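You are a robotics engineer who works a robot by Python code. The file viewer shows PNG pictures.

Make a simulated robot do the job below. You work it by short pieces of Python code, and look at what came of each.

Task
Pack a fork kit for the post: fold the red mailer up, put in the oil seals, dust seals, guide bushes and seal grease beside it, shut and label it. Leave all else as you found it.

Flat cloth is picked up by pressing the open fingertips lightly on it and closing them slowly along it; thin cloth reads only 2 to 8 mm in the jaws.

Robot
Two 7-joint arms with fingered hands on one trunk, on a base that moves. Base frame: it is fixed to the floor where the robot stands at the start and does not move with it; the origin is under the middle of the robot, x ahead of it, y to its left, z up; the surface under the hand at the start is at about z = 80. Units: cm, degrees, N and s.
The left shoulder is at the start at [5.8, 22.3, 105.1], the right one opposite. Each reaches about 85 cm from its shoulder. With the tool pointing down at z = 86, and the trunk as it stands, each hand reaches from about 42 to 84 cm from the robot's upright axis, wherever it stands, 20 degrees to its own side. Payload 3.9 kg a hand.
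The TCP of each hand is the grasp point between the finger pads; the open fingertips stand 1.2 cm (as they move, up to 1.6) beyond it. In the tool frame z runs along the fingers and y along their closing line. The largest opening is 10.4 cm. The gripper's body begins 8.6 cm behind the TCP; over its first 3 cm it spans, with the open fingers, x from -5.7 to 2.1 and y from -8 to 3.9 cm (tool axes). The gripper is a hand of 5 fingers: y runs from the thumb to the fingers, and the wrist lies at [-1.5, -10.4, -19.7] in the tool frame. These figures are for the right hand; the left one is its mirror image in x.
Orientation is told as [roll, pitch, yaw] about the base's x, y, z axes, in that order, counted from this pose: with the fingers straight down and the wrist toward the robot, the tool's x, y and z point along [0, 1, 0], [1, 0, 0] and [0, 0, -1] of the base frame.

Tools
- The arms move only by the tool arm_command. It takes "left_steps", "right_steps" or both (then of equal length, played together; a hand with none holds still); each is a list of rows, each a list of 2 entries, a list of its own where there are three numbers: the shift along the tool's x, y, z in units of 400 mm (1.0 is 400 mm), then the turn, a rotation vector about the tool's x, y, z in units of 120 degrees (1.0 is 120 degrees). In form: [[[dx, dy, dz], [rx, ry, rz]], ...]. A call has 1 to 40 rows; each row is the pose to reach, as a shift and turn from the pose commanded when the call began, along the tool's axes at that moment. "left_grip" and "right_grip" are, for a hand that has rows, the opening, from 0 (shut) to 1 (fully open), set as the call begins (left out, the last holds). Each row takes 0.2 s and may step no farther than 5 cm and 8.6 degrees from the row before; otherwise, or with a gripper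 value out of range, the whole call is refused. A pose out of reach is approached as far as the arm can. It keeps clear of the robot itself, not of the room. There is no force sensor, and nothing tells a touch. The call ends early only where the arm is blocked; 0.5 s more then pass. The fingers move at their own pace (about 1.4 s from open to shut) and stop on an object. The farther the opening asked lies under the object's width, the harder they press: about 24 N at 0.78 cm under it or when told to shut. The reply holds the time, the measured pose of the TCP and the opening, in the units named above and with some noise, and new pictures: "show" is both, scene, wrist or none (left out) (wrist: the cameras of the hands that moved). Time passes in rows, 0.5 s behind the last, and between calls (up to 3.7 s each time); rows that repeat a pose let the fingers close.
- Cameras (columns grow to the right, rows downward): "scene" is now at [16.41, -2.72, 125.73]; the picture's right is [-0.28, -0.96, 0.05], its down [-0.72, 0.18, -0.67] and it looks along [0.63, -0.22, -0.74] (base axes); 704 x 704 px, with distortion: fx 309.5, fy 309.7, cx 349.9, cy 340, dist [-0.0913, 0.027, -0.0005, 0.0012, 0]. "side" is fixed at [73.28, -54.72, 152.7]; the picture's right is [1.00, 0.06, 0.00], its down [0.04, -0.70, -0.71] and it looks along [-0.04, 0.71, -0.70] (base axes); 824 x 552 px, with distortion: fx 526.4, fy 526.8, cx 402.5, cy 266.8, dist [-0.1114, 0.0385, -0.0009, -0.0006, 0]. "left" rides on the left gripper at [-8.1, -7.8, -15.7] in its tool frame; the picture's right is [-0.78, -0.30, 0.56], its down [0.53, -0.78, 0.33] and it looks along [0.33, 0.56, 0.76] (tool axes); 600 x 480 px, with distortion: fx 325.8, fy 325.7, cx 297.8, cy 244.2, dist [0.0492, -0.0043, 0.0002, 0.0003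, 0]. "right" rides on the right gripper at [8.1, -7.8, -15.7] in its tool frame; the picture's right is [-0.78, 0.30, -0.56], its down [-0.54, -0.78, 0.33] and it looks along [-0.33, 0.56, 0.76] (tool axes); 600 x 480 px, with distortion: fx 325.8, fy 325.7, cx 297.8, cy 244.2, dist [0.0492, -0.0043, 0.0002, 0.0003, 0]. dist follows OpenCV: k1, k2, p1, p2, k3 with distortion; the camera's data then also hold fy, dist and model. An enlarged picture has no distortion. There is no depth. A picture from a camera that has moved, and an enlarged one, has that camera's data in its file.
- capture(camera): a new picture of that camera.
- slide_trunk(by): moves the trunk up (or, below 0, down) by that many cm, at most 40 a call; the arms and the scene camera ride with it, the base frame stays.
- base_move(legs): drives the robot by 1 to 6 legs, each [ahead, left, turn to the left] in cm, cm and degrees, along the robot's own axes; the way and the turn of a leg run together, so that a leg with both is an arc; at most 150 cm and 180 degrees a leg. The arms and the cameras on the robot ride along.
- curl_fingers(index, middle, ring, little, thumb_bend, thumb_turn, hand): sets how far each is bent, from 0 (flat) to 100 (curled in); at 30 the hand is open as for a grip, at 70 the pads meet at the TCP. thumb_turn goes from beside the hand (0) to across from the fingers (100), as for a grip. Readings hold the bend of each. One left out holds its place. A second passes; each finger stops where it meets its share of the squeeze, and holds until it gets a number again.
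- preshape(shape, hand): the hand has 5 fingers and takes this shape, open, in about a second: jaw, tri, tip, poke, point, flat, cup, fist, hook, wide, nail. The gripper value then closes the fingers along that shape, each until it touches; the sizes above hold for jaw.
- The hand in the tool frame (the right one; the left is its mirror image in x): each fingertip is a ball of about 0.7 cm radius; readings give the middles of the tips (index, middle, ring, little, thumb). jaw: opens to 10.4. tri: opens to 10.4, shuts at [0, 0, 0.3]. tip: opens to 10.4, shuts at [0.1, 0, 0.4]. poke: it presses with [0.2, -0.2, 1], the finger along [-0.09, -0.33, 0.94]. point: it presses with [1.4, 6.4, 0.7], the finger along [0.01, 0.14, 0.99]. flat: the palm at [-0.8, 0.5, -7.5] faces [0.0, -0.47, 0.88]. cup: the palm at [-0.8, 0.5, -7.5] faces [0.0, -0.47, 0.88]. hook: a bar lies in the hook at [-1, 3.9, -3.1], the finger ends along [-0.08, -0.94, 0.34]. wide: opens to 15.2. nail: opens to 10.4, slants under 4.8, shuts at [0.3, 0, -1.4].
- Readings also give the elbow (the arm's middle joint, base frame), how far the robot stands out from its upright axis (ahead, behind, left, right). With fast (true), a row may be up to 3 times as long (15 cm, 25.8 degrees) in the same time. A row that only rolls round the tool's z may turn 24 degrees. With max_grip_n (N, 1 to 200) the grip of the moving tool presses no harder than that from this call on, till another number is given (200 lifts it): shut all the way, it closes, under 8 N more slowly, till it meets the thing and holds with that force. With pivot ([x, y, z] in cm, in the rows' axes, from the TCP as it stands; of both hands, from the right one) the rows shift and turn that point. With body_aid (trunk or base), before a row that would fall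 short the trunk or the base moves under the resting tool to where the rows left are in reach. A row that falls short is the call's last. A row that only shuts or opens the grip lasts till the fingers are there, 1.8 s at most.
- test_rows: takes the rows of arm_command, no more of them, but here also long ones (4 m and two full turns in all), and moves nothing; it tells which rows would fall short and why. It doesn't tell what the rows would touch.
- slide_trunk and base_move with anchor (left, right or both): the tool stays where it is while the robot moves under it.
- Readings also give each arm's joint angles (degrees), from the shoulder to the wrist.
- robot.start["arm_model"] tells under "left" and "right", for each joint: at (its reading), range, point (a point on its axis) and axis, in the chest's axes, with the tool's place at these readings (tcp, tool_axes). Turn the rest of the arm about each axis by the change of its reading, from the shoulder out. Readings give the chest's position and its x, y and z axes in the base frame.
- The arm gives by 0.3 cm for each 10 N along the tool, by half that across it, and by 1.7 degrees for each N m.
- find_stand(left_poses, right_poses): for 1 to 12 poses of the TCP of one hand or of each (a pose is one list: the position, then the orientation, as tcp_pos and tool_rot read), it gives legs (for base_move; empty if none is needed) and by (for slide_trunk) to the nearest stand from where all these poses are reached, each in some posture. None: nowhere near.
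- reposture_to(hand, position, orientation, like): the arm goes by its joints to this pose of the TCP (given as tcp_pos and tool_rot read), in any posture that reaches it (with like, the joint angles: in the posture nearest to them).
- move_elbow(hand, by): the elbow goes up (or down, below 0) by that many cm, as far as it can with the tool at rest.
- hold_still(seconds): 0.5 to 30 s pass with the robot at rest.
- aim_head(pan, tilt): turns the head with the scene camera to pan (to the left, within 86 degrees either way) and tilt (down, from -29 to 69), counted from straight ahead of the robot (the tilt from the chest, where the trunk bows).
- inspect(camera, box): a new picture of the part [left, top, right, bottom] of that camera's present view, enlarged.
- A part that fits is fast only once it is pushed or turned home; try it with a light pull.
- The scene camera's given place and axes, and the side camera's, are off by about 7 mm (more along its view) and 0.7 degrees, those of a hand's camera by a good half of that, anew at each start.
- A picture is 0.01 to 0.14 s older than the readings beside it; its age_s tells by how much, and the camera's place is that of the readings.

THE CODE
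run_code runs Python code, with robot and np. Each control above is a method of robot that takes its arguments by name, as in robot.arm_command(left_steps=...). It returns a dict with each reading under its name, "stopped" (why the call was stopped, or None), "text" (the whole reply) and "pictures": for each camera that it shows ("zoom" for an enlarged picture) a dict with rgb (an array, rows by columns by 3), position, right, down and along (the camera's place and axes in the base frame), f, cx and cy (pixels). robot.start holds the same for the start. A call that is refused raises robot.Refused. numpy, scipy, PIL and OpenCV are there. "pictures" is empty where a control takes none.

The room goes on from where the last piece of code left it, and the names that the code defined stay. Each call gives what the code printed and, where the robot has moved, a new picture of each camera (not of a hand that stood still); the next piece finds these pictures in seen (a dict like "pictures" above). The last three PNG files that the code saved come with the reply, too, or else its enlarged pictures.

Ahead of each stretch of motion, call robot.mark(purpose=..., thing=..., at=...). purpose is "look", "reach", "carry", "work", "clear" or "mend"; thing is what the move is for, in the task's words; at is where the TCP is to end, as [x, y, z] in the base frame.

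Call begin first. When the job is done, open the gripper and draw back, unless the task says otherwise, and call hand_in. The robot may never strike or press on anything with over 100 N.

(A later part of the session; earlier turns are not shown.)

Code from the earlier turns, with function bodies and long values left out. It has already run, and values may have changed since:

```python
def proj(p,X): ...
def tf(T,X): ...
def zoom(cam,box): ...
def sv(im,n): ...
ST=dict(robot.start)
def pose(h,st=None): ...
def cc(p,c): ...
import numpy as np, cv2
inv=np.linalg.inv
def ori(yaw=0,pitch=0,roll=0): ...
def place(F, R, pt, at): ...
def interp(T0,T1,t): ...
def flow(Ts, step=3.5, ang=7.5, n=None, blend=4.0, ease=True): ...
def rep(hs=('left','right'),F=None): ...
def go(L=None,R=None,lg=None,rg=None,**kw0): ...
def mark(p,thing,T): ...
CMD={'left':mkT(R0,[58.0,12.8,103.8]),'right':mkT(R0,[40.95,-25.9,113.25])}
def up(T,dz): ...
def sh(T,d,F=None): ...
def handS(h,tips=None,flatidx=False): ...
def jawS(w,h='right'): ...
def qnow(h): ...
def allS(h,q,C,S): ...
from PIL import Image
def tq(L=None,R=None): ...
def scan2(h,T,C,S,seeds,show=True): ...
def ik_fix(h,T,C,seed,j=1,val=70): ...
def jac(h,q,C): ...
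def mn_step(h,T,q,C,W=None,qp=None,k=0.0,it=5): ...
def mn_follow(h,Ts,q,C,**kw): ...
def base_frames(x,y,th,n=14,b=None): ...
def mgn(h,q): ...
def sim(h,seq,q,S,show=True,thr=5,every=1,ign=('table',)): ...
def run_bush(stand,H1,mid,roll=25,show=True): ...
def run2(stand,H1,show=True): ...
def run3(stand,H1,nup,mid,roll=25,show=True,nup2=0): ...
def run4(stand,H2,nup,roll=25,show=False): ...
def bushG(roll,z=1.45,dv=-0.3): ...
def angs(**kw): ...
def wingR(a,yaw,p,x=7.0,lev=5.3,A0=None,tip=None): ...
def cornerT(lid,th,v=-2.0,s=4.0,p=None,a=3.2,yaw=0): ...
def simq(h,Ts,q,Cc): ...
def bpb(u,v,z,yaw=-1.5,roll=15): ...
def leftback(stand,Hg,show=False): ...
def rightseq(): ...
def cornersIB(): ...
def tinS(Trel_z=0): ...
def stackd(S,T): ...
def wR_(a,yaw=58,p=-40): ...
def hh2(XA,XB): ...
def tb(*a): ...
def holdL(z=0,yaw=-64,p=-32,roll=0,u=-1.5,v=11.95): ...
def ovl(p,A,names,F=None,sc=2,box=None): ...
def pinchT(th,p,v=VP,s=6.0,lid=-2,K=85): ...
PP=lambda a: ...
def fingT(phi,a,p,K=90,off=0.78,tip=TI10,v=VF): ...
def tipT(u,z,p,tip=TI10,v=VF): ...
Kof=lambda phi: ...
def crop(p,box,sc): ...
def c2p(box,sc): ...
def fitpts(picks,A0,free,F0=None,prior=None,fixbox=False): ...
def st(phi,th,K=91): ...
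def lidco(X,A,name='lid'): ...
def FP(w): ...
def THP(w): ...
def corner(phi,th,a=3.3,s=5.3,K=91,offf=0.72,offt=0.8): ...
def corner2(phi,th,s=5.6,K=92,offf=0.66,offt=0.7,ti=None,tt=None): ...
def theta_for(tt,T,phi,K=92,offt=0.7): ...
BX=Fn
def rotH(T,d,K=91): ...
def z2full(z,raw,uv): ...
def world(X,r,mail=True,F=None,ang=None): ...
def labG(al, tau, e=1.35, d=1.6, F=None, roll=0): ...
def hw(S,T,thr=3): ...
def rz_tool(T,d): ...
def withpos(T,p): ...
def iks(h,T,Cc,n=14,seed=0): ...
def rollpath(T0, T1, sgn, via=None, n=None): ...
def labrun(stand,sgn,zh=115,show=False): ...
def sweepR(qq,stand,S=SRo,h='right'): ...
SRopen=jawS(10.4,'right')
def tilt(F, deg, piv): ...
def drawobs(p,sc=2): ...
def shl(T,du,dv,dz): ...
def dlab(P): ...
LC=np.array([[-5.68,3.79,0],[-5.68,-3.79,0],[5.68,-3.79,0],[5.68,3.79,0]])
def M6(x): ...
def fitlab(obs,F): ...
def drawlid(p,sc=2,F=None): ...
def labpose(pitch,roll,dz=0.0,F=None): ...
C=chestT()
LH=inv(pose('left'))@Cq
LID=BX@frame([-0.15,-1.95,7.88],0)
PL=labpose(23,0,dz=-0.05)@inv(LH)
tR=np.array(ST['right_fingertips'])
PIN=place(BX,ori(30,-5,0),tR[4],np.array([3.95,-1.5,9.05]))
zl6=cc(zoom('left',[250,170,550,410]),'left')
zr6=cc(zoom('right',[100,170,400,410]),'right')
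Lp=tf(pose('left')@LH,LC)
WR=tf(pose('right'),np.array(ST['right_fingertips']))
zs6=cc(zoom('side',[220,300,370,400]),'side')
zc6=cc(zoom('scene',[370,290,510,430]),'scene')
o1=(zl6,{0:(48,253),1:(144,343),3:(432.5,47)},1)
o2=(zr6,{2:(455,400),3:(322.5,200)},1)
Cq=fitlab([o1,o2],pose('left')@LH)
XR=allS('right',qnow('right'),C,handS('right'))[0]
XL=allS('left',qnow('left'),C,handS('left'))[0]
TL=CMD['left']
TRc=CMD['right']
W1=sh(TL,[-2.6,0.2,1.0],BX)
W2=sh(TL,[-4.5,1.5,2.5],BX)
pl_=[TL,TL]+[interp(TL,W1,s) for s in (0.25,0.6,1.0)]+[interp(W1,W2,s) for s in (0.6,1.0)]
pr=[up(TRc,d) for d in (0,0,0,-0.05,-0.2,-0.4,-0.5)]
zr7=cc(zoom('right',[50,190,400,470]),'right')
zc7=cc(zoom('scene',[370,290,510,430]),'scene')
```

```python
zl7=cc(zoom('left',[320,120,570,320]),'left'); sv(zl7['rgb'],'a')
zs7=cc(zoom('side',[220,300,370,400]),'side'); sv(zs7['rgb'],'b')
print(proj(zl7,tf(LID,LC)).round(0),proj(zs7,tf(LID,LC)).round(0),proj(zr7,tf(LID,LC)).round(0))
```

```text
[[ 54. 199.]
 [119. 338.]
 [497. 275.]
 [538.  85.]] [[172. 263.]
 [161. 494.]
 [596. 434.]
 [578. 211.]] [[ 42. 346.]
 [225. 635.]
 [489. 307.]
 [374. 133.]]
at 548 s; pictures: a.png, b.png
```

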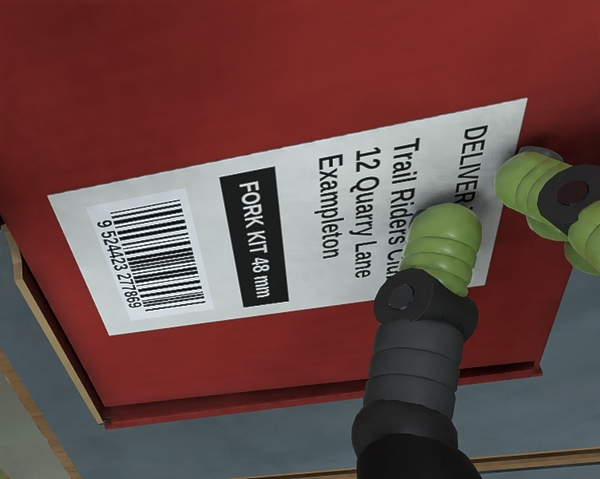

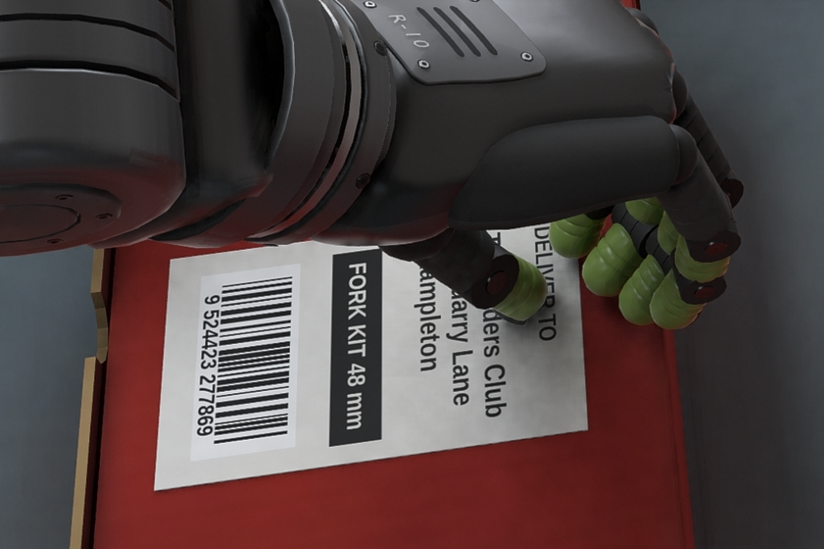

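```python
o1=(zl7,{0:(48,195),1:(109.5,335.5),2:(485.5,284.5),3:(526.5,97.5)},1)
o2=(zr7,{0:(19,346),3:(369.5,132)},1)
o3=(zs7,{0:(170.5,259),1:(154,490.5),2:(588,431)},0.5)
LQ=fitlab([o1,o2,o3],LID); print(tf(inv(BX),tf(LQ,LC)).round(2)); LQ1=fitlab([o1],LID); print(tf(inv(BX),tf(LQ1,LC)).round(2))
tips3=np.array([[0.6,2.3,0.44],[-1.1,2.33,0.4],[-2.73,2.3,0.0],[-4.24,2.6,-1.2],[0.03,-2.35,0.28]])
def pressT(u,v,dz,yaw=30,p=-1.5):
    return place(BX,ori(yaw,p,0),tips3[4],np.array([u,v,7.85+0.02*(u-4)+0.95+dz]))
spots=[(-1.0,-4.3),(-4.8,-4.4),(-4.6,-1.3)]
for s in spots: print(tf(inv(BX),tf(pressT(*s,0),tips3)).round(1).tolist())
```

```text
fit [-0.32  0.13  0.1   0.1  -1.75 -0.68] 5.7
[[-6.1   2.04  7.82]
 [-6.19 -5.54  7.8 ]
 [ 5.16 -5.68  8.15]
 [ 5.25  1.9   8.16]]
fit [-0.26 -0.17 -0.08 -0.38 -1.58 -0.86] 0.5
[[-6.03  1.76  7.62]
 [-6.15 -5.82  7.67]
 [ 5.21 -5.99  7.98]
 [ 5.32  1.59  7.93]]
[[2.7, -1.5, 8.7], [3.6, -2.9, 8.7], [4.4, -4.4, 9.1], [5.4, -5.5, 10.3], [-1.0, -4.3, 8.7]]
[[-1.1, -1.6, 8.6], [-0.2, -3.0, 8.6], [0.6, -4.5, 9.0], [1.6, -5.6, 10.2], [-4.8, -4.4, 8.6]]
[[-0.9, 1.5, 8.6], [0.0, 0.1, 8.6], [0.8, -1.4, 9.0], [1.8, -2.5, 10.2], [-4.6, -1.3, 8.6]]
at 548 s; pictures: none, as the robot has not moved
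```

```python
TRc=CMD['right']; TL=CMD['left']
th0=np.array([3.81,-1.66]); z0=0.40   # commanded pose is z0 under first touch here
def PT_(u,v,dz): return sh(TRc,[u-th0[0],v-th0[1],z0+0.029*(u-th0[0])+dz],BX)
def hop(a,b,depth,hold=1):
    m=(np.array(a)+np.array(b))/2
    return [PT_(*a,0.8),PT_(*m,1.3),PT_(*b,0.8),PT_(*b,-0.1),PT_(*b,-depth)]+[PT_(*b,-depth)]*hold
s1=(1.8,-4.4); s2=(-1.6,-2.5); s3=(-4.9,-4.4); s4=(-4.9,-0.6)
prA=hop(th0,s1,0.7)+hop(s1,s2,0.9,2)
LEND=sh(TL,[-11,17,11],BX)
plA=flow([TL,sh(TL,[-3,2.5,4],BX),LEND],n=9)
SLo=jawS(10.4,'left'); SRn=handS('right')
qL=qnow('left'); qR=qnow('right')
allR=prA+hop(s2,s3,0.7)+hop(s3,s4,0.7)
for i,T in enumerate(allR):
    TLi=plA[min(i,len(plA)-1)]
    oL=sim('left',[(TLi,C)],qL,SLo,show=False,thr=8); qL=oL[0]
    oR=sim('right',[(T,C)],qR,SRn,show=False); qR=oR[0]
    if i<10 or i%6==0: print(i,round(oL[1]),round(oR[1]),oL[2],'hh',np.round(hh2(allS('left',qL,C,SLo)[0],allS('right',qR,C,SRn)[0]),1),qL.round())
print(tq(plA+[plA[-1]]*(len(prA)-len(plA)),prA))
```

```text
0 25 62 {'mailer': 2.8} hh 1.0 [  66.    2.  -97.   94. -139.   46.   60.]
1 24 62 {'mailer': 5.3} hh 0.7 [  66.    3.  -96.  101. -140.   51.   63.]
2 22 62 {'mailer': 7.4} hh 2.9 [  67.    5.  -95.  107. -142.   55.   67.]
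3 21 63 {} hh 5.3 [  67.    7.  -95.  114. -143.   59.   70.]
4 19 63 {} hh 8.2 [  67.    9.  -95.  120. -145.   63.   73.]
5 18 63 {} hh 11.0 [  67.   10.  -95.  126. -146.   67.   75.]
6 12 62 {} hh 13.5 [  67.   11.  -94.  132. -147.   71.   78.]
7 6 57 {} hh 14.8 [  67.   12.  -94.  138. -148.   75.   81.]
8 4 52 {} hh 14.9 [  67.   12.  -94.  140. -148.   77.   82.]
9 4 53 {} hh 15.2 [  67.   12.  -94.  140. -148.   77.   82.]
12 4 54 {} hh 15.4 [  67.   12.  -94.  140. -148.   77.   82.]
18 4 51 {} hh 16.7 [  67.   12.  -94.  140. -148.   77.   82.]
24 4 45 {} hh 13.2 [  67.   12.  -94.  140. -148.   77.   82.]
every row is in reach
at 548 s; pictures: scene, side
```

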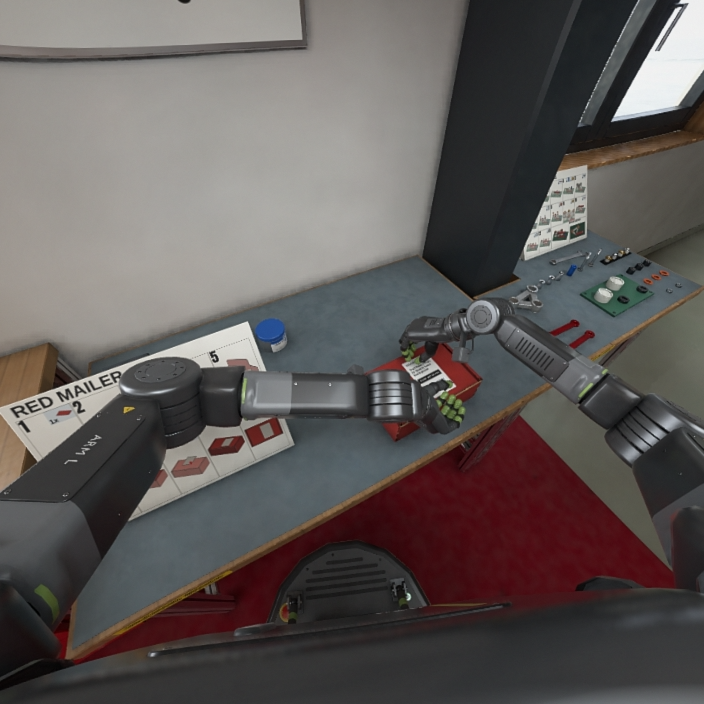

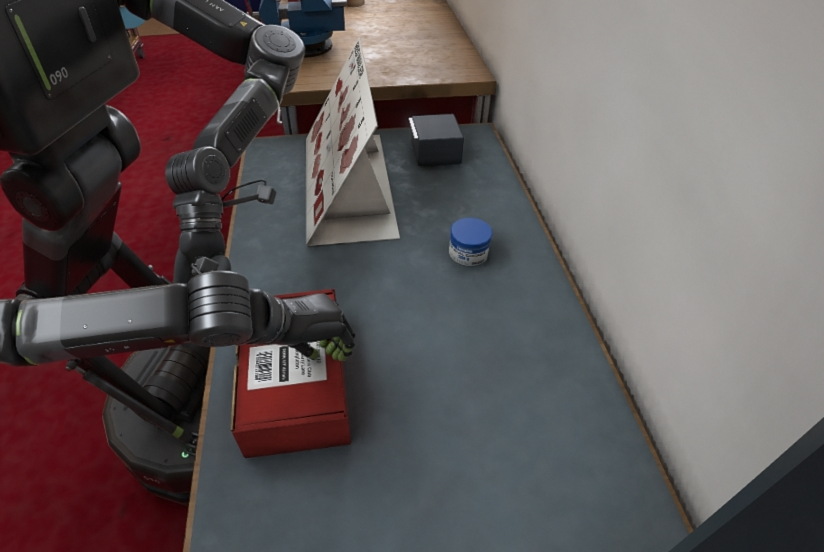

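```python
LEND=sh(TL,[-4,19,7],BX)
plA=flow([TL,sh(TL,[-1.5,5,2],BX),LEND],n=8)
qL=qnow('left'); qR=qnow('right')
for i,T in enumerate(allR):
    TLi=plA[min(i,len(plA)-1)]; So=jawS(min(10.4,1.5+1.6*(i+2.5)),'left')
    oL=sim('left',[(TLi,C)],qL,So,show=False,thr=10); qL=oL[0]
    oR=sim('right',[(T,C)],qR,SRn,show=False); qR=oR[0]
    if i<9 or i%6==0: print(i,round(oL[1]),round(oR[1]),oL[2],'hh',np.round(hh2(allS('left',qL,C,So)[0],allS('right',qR,C,SRn)[0]),1),qL.round())
print(tq(plA+[plA[-1]]*(len(prA)-len(plA)),prA))
```

```text
0 25 62 {'mailer': 2.8} hh 3.9 [  65.    4.  -97.   95. -139.   46.   60.]
1 23 62 {'mailer': 3.8} hh 4.0 [  65.    7.  -97.  103. -141.   49.   63.]
2 21 62 {'mailer': 4.7} hh 5.8 [  65.   11.  -97.  110. -143.   52.   65.]
3 19 63 {'mailer': 5.5} hh 8.2 [  65.   15.  -97.  116. -145.   54.   67.]
4 18 63 {'mailer': 6.9} hh 10.8 [  65.   19.  -96.  122. -146.   56.   68.]
5 15 63 {'mailer': 9.1} hh 13.6 [  66.   22.  -96.  129. -147.   58.   69.]
6 10 62 {} hh 16.3 [  66.   26.  -97.  134. -147.   60.   71.]
7 7 57 {} hh 16.5 [  66.   28.  -97.  137. -148.   61.   71.]
8 7 52 {} hh 15.7 [  66.   28.  -97.  137. -148.   61.   71.]
12 7 54 {} hh 15.9 [  66.   28.  -97.  137. -148.   61.   71.]
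18 7 51 {} hh 18.4 [  66.   28.  -97.  137. -148.   61.   71.]
24 7 45 {} hh 14.8 [  66.   28.  -97.  137. -148.   61.   71.]
every row is in reach
at 548 s; pictures: scene, side
```

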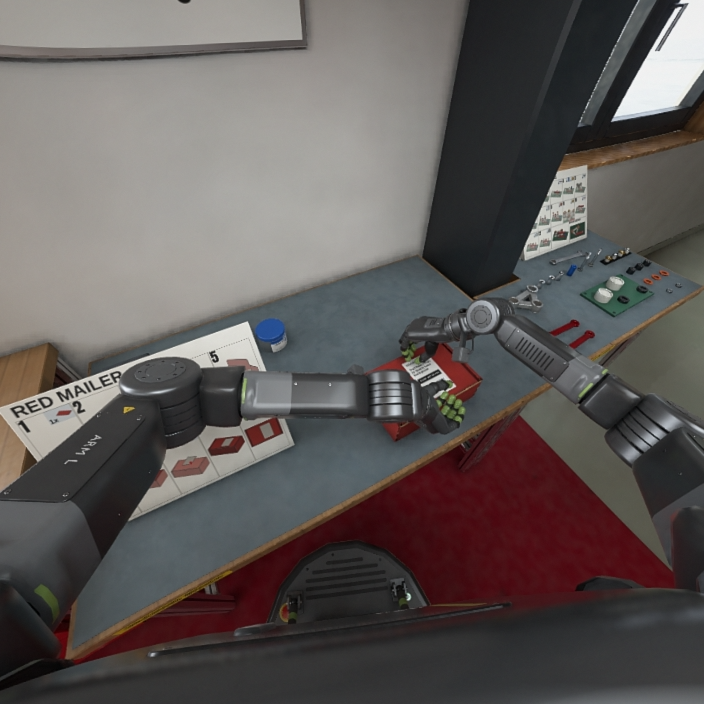

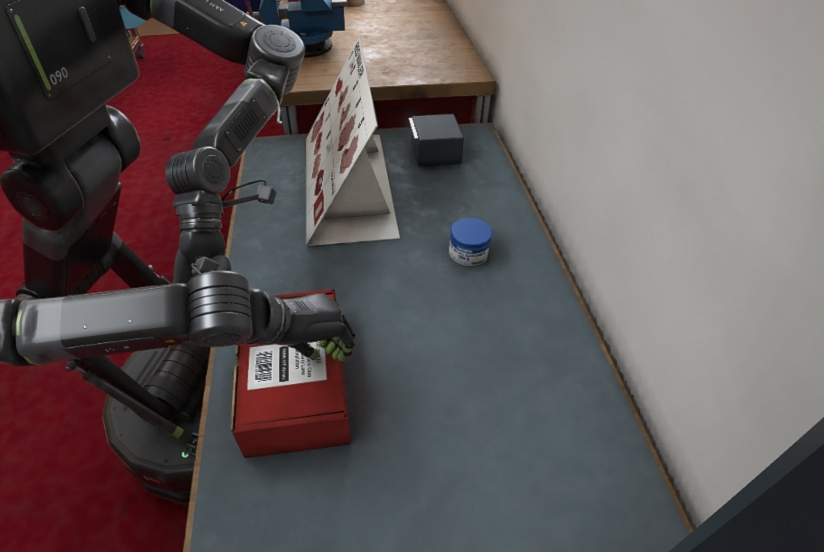

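```python
LEND=sh(TL,[-2.5,18,7],BX)
plA=flow([TL,sh(TL,[-1.5,5,2],BX),LEND],n=8)
mark('work','label',prA[-1])
r=go(plA,prA,lg=1.0)
rep(['left','right'],BX)
zr8=cc(zoom('right',[100,140,450,420]),'right'); sv(zr8['rgb'],'a')
zc8=cc(zoom('scene',[350,300,500,450]),'scene'); sv(zc8['rgb'],'b')
print(proj(zr8,tf(LQ,LC)).round(0),proj(zc8,tf(LQ,LC)).round(0))
```

```text
left tcp [ 37.91   8.39 101.68] box [-11.22  19.36  21.65] rpy [ 55.4   69.4  157.98] dev [-0.15  0.02  0.23] 0.2 deg open 9.9 jaw
   q [66.6, 28.2, -95.9, 133.8, -145.2, 57.9, 68.5] tips(box) [[-12.45, 20.01, 15.86], [-14.11, 19.45, 16.39], [-15.77, 19.52, 16.79], [-17.35, 20.92, 17.92], [-9.24, 18.35, 27.25]]
right tcp [53.27 -9.83 89.01] box [-0.58 -1.96  8.98] rpy [-0.1  -5.1  29.88] dev [-0.11 -0.17  0.68] 0.2 deg open 0.66 jaw
   q [37.8, 52.3, -50.4, 90.1, 83.5, -48.0, -35.1] tips(box) [[-0.04, -0.88, 8.63], [0.84, -2.35, 8.65], [1.72, -3.74, 8.95], [2.59, -5.07, 10.28], [-1.54, -2.44, 8.58]]
[[131. 275.]
 [272. 498.]
 [459. 293.]
 [362. 144.]] [[376. 465.]
 [494. 401.]
 [353. 246.]
 [240. 299.]]
at 552 s; pictures: scene, right, left, side, a.png, b.png
```

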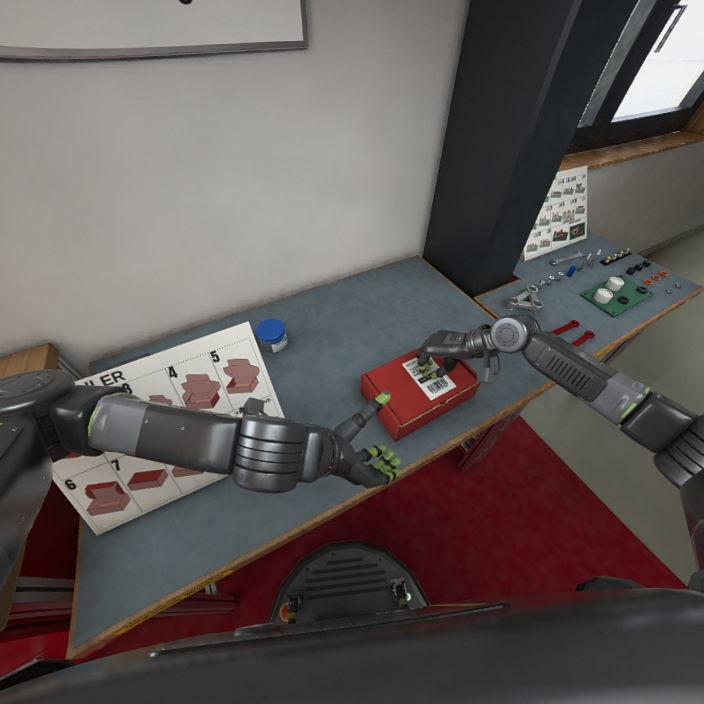

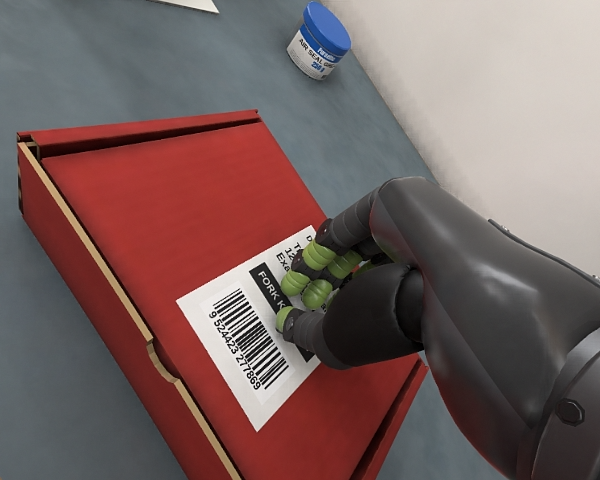

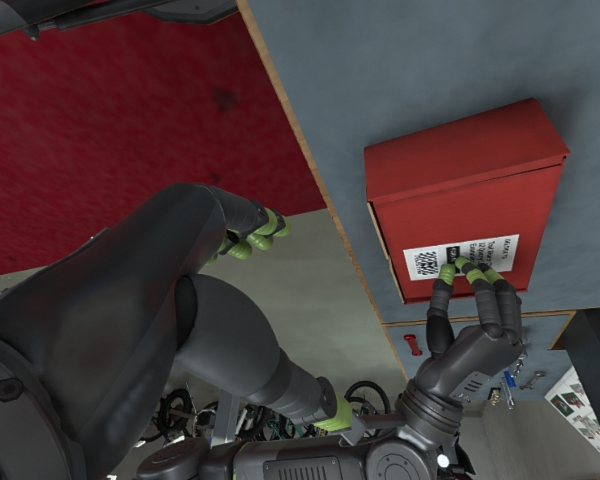

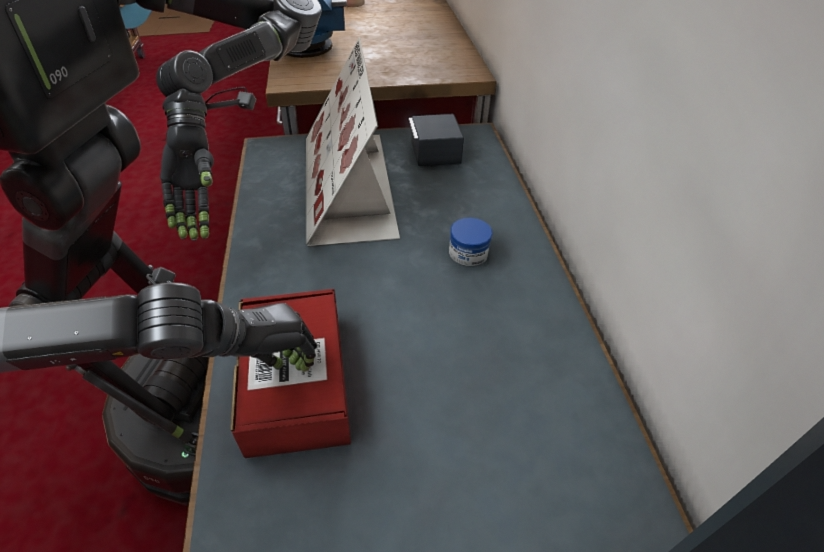

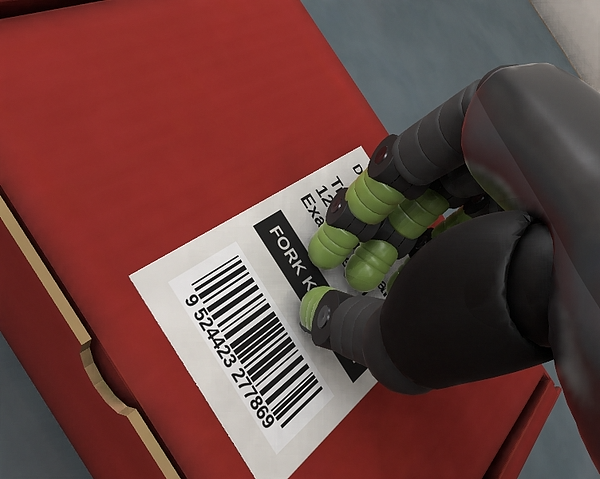

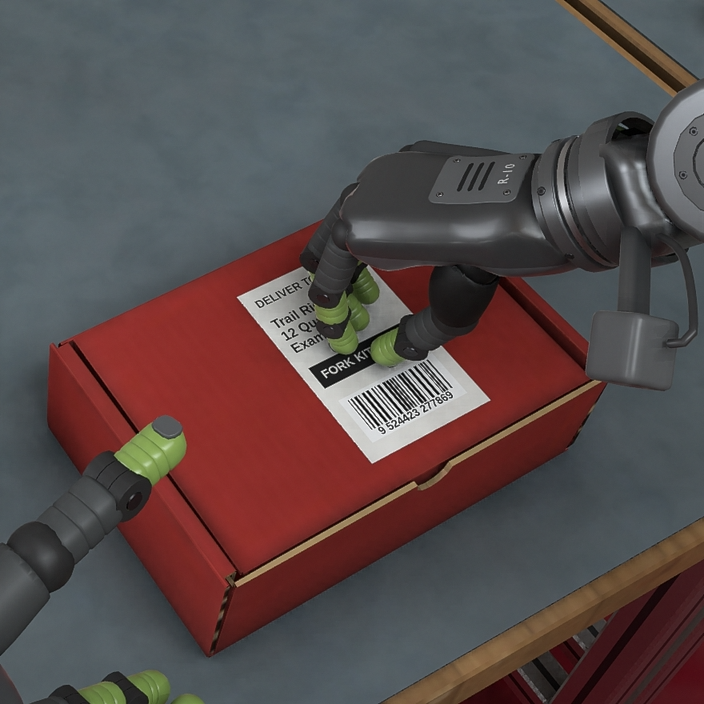

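```python
ref_side=cc(zoom('side',[220,280,370,470]),'side'); ref_left=cc(zoom('left',[340,80,590,320]),'left')
prB=hop(s2,s3,0.8)+hop(s3,s4,0.8)+[PT_(*s4,-0.3),PT_(s4[0]+0.3,s4[1],-0.28),PT_(s4[0]+0.6,s4[1],-0.28),PT_(s4[0]+0.9,s4[1],-0.28)]
mark('work','label',prB[-1])
r=go(None,prB)
rep(['right'],BX)
new_side=cc(zoom('side',[220,280,370,470]),'side'); new_left=cc(zoom('left',[340,80,590,320]),'left')
sv(np.hstack([ref_side['rgb'],new_side['rgb']]),'a'); sv(np.hstack([ref_left['rgb'],new_left['rgb']]),'b')
```

```text
right tcp [50.36 -8.41 89.11] box [-3.08  0.1   9.08] rpy [ 0.   -5.1  29.98] dev [-0.2  -0.    0.23] 0.1 deg open 0.66 jaw
   q [34.0, 55.5, -49.8, 97.5, 80.1, -46.0, -29.9] tips(box) [[-2.54, 1.19, 8.73], [-1.65, -0.29, 8.75], [-0.77, -1.67, 9.05], [0.1, -3.0, 10.37], [-4.03, -0.38, 8.68]]
at 556 s; pictures: scene, right, side, a.png, b.png
```

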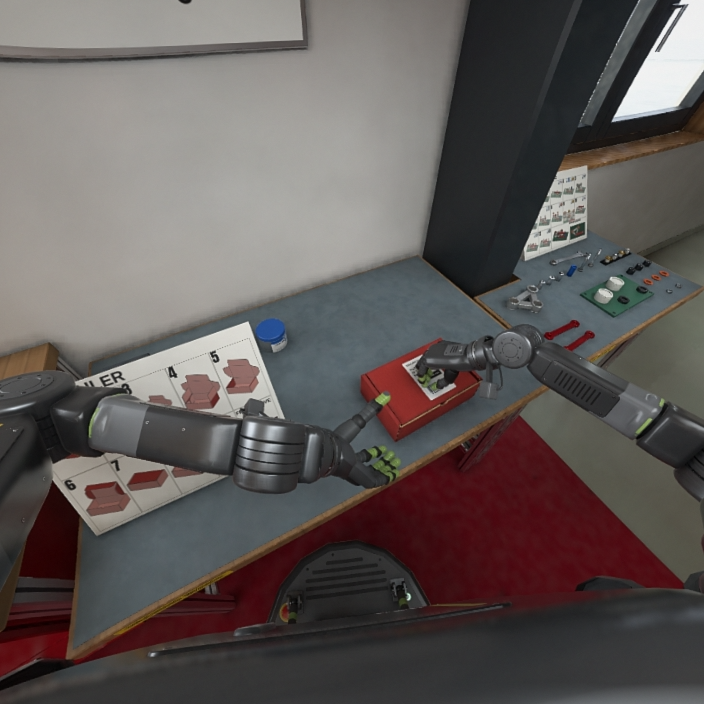

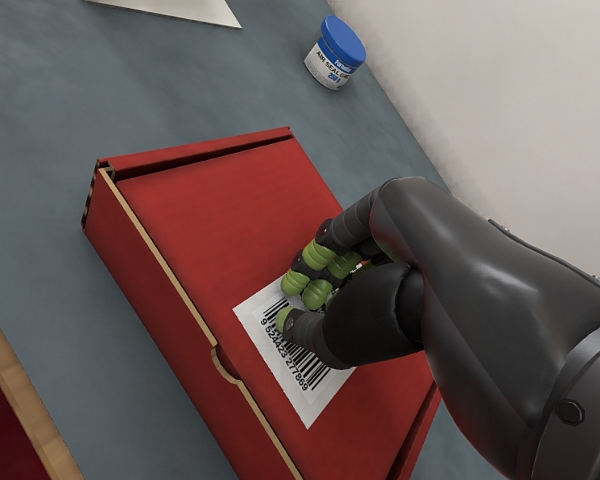

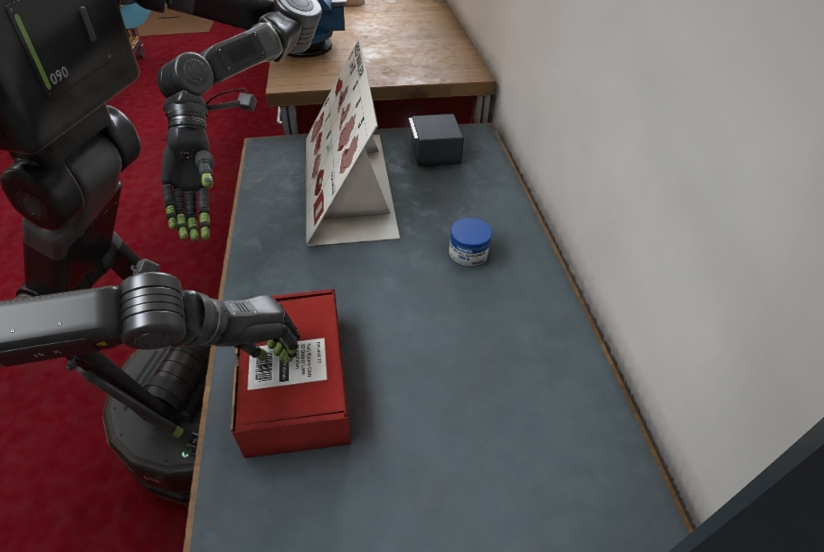

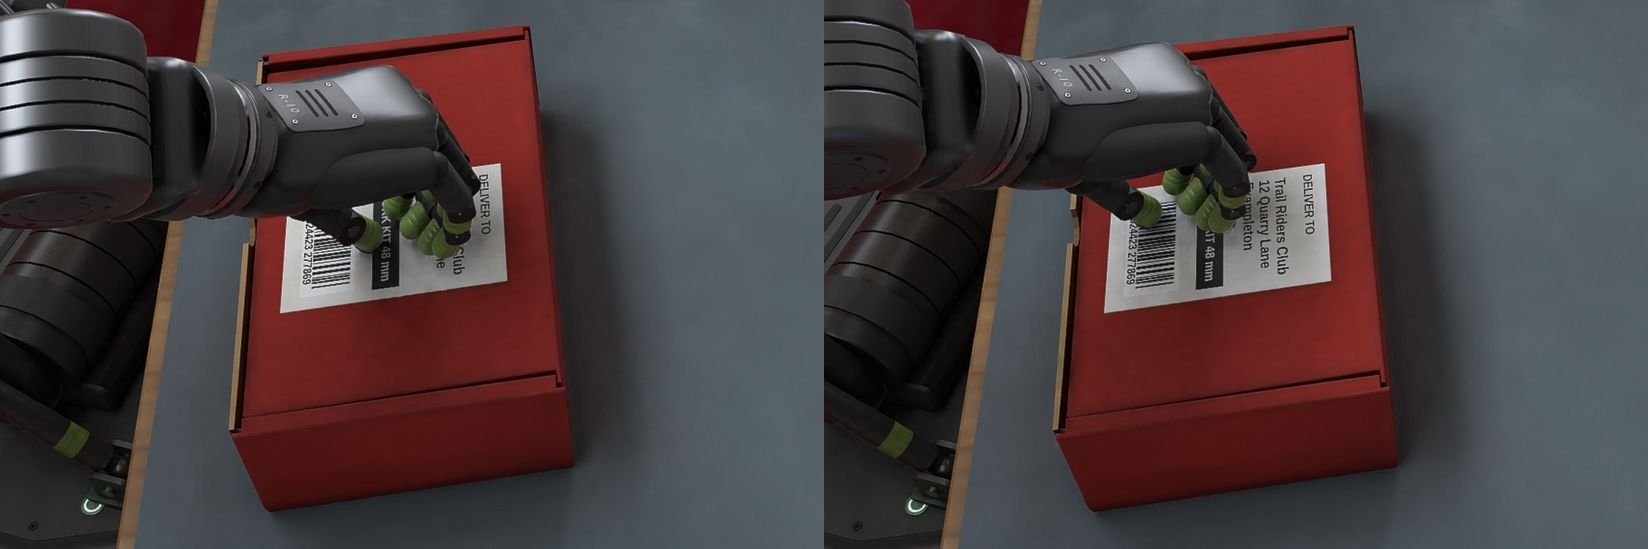

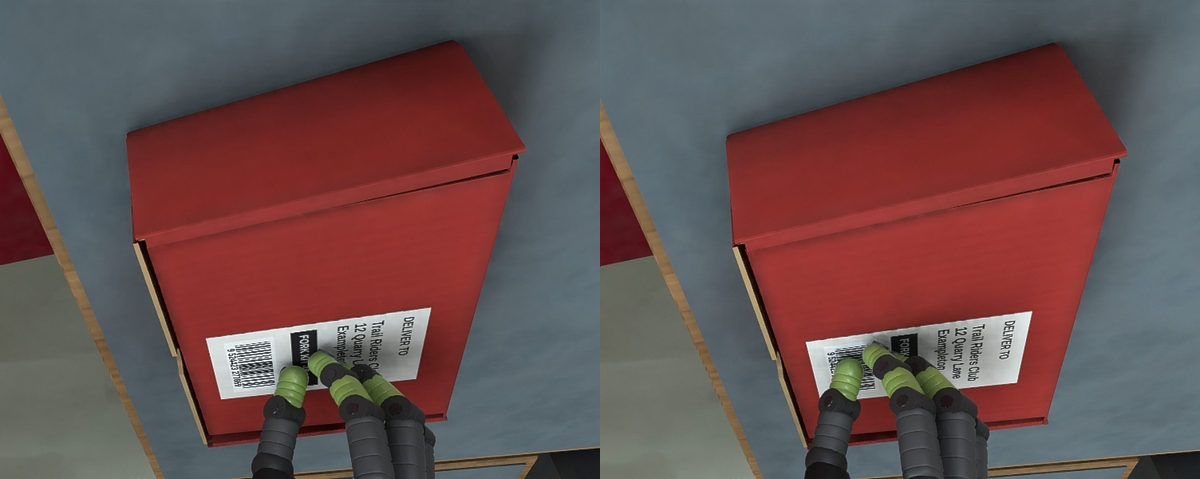

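```python
TRc=CMD['right']
REND=sh(TRc,[-3,-19,15],BX)
prC=flow([TRc,up(TRc,6),REND],n=9,blend=3)
print(sim('right',[(T,C) for T in prC],qnow('right'),SRopen,show=False))
mark('clear','mailer',REND)
r=go(None,prC,rg=1.0)
rep(['left','right'],BX)
za=cc(zoom('scene',[345,315,495,465]),'scene'); sv(za['rgb'],'a')
zb=cc(zoom('side',[180,275,450,465]),'side'); sv(zb['rgb'],'b')
zd=cc(zoom('left',[340,80,590,320]),'left'); sv(zd['rgb'],'c')
```

```text
(array([ 51.44,  63.11, -39.24,  73.74, 103.19, -73.74, -54.52]), 41.25913695289067, {'mailer': 1.6})
left tcp [ 37.94   8.4  101.35] box [-11.19  19.36  21.32] rpy [ 55.2   69.6  157.88] dev [-0.12  0.02 -0.1 ] 0.1 deg open 9.9 jaw
   q [66.2, 28.4, -96.2, 133.6, -145.7, 57.6, 68.3] tips(box) [[-12.4, 20.01, 15.52], [-14.06, 19.44, 16.04], [-15.72, 19.52, 16.45], [-17.31, 20.91, 17.56], [-9.22, 18.36, 26.92]]
right tcp [ 52.15 -27.37 104.23] box [ -5.8  -18.75  24.2 ] rpy [-0.1  -5.1  29.78] dev [0.07 0.15 0.35] 0.3 deg open 9.8 jaw
   q [50.7, 63.0, -38.4, 74.3, 102.7, -73.5, -54.1] tips(box) [[-1.07, -15.37, 24.39], [-0.13, -16.72, 24.3], [0.66, -18.31, 24.67], [1.13, -19.77, 26.59], [-10.91, -21.67, 23.45]]
at 559 s; pictures: scene, right, side, a.png, b.png, c.png
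```

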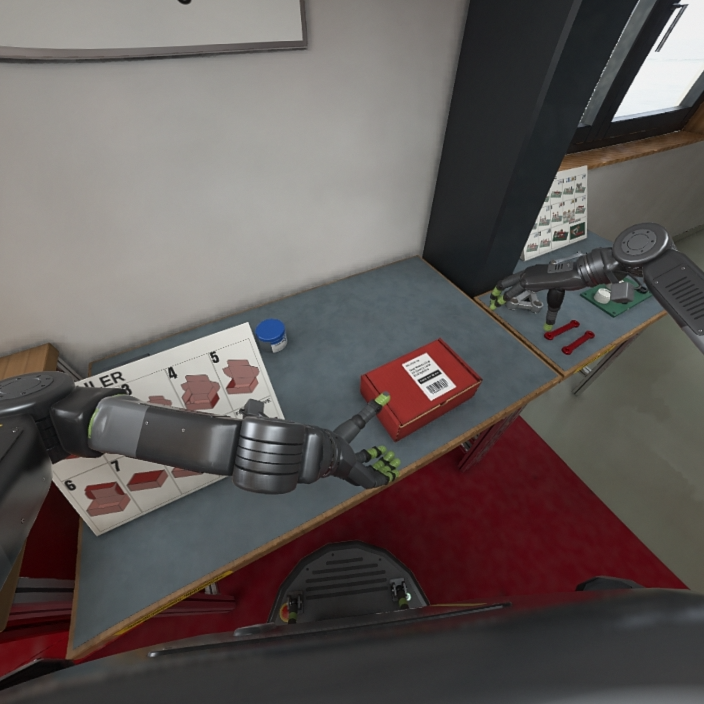

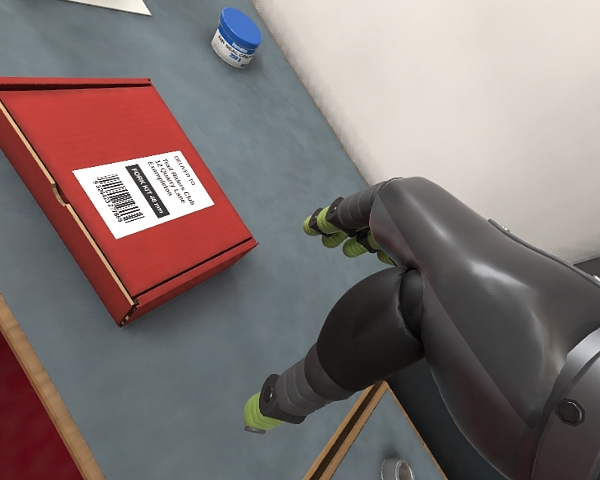

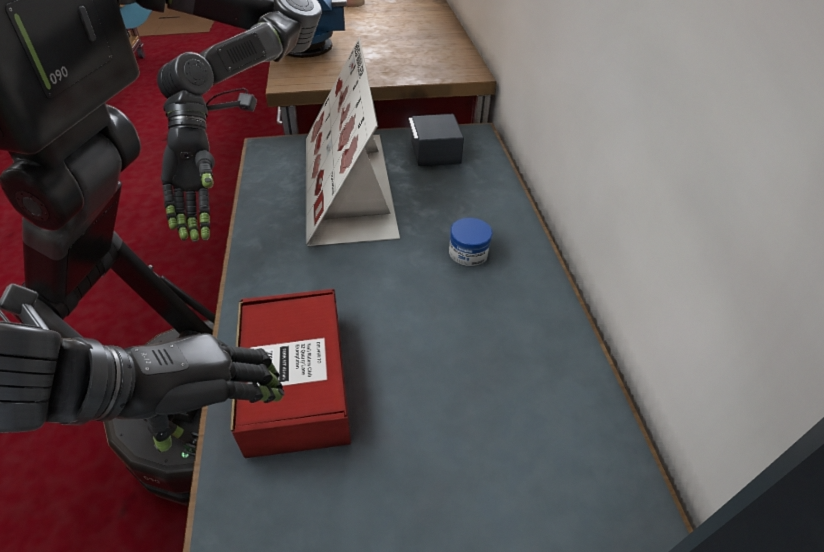

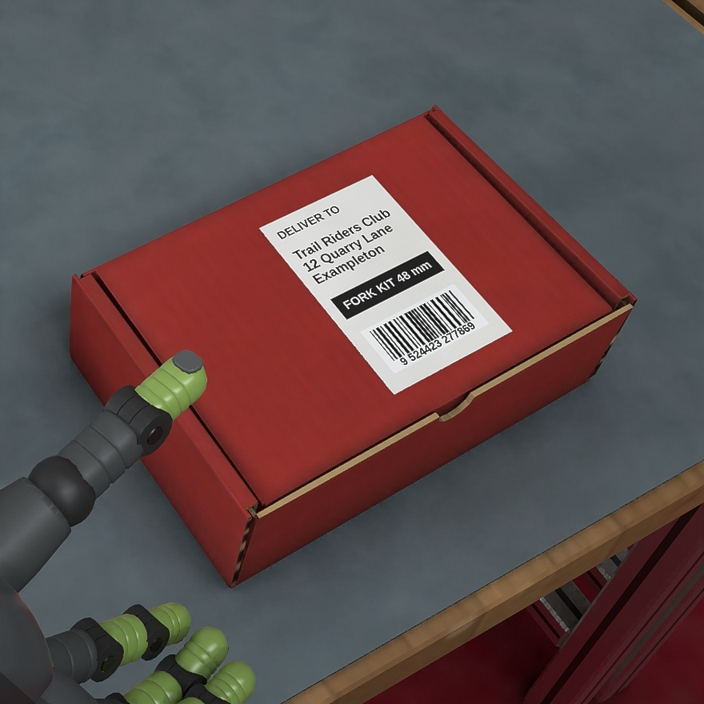

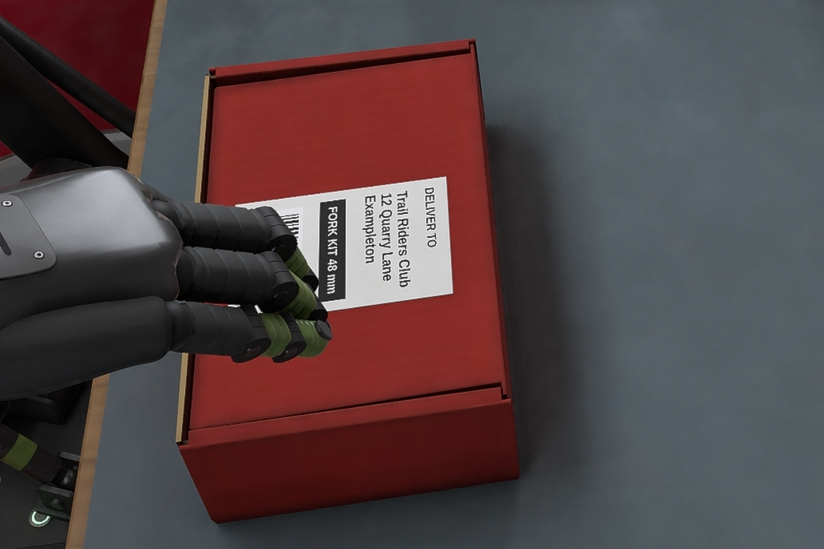

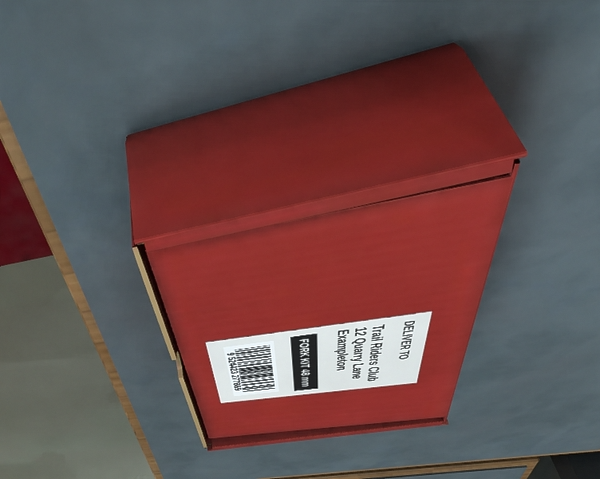

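```python
s0=robot.start['pictures']['side']['rgb']; s1_=robot.capture(camera='side')['pictures']['side']['rgb']
sv(np.hstack([s0[:, 100:720],s1_[:,100:720]]),'a')
```

```text
at 559 s; pictures: a.png
```

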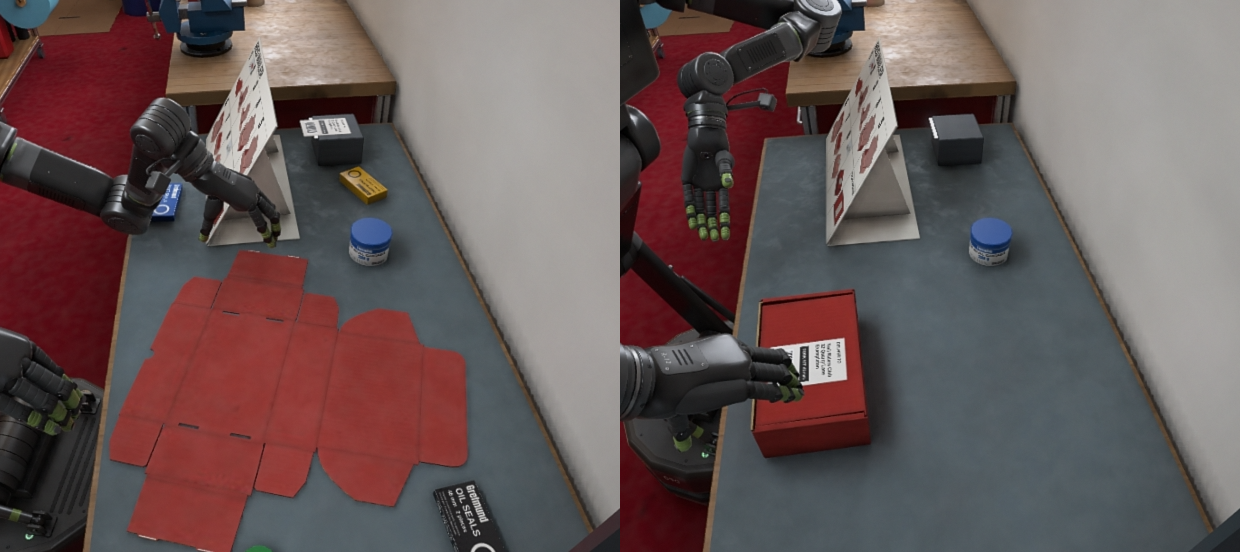

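```python
zj=zoom('right',[195,0,285,72]); sv(zj['rgb'],'a')
print(list(robot.start['pictures'].keys()))
sv(robot.start['pictures']['scene']['rgb'],'b')
import glob,os
print(sorted(glob.glob('*.png'))[:40])
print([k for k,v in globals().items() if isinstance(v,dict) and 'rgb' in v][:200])
```

```text
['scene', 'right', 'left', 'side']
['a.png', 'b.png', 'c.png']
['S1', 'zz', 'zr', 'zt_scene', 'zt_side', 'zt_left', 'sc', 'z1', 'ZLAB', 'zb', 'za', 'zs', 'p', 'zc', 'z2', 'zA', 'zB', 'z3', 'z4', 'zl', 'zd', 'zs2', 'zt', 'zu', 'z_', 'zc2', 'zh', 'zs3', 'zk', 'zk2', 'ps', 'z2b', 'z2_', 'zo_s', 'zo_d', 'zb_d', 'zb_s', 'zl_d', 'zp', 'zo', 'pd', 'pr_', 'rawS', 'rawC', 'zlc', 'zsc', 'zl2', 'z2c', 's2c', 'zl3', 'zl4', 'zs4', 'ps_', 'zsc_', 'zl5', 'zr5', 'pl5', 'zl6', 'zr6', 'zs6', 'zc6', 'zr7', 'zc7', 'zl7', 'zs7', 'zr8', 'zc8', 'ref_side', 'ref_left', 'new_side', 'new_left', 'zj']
at 559 s; pictures: a.png, b.png
```

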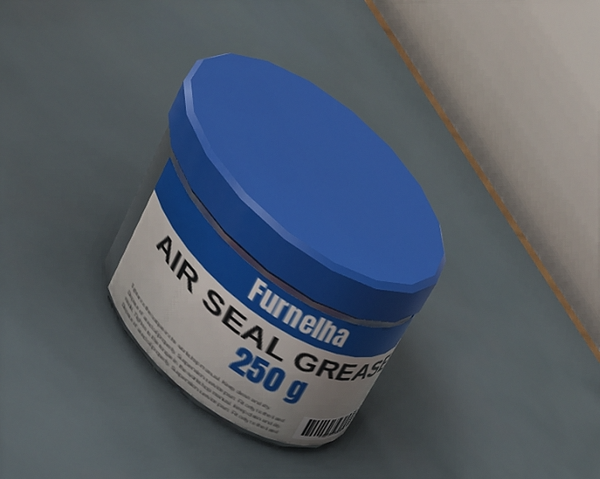

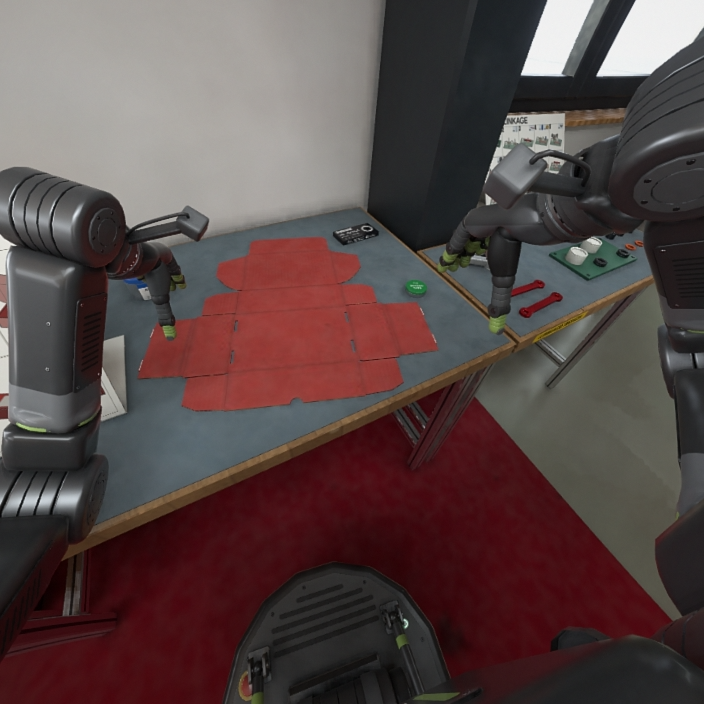

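```python
ims=[]
for k in ['zt_scene','zt_side','zt_left','zt','zu','zk','zk2','zh']:
    a=np.array(Image.fromarray(globals()[k]['rgb']).resize((400,320))); ims.append(a)
sv(np.vstack([np.hstack(ims[:4]),np.hstack(ims[4:])]),'a')
```

```text
at 559 s; pictures: a.png
```

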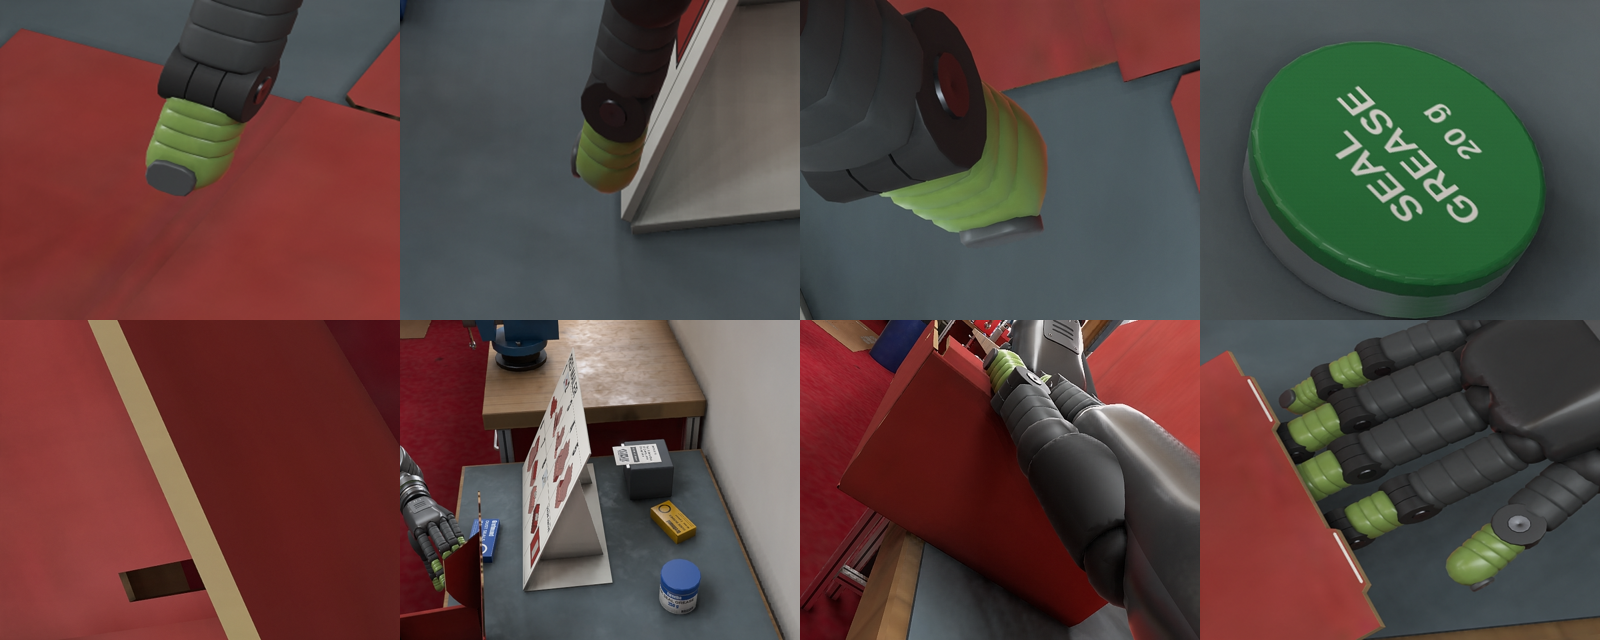

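Request:
hand_in()

```text
Handed in.
```

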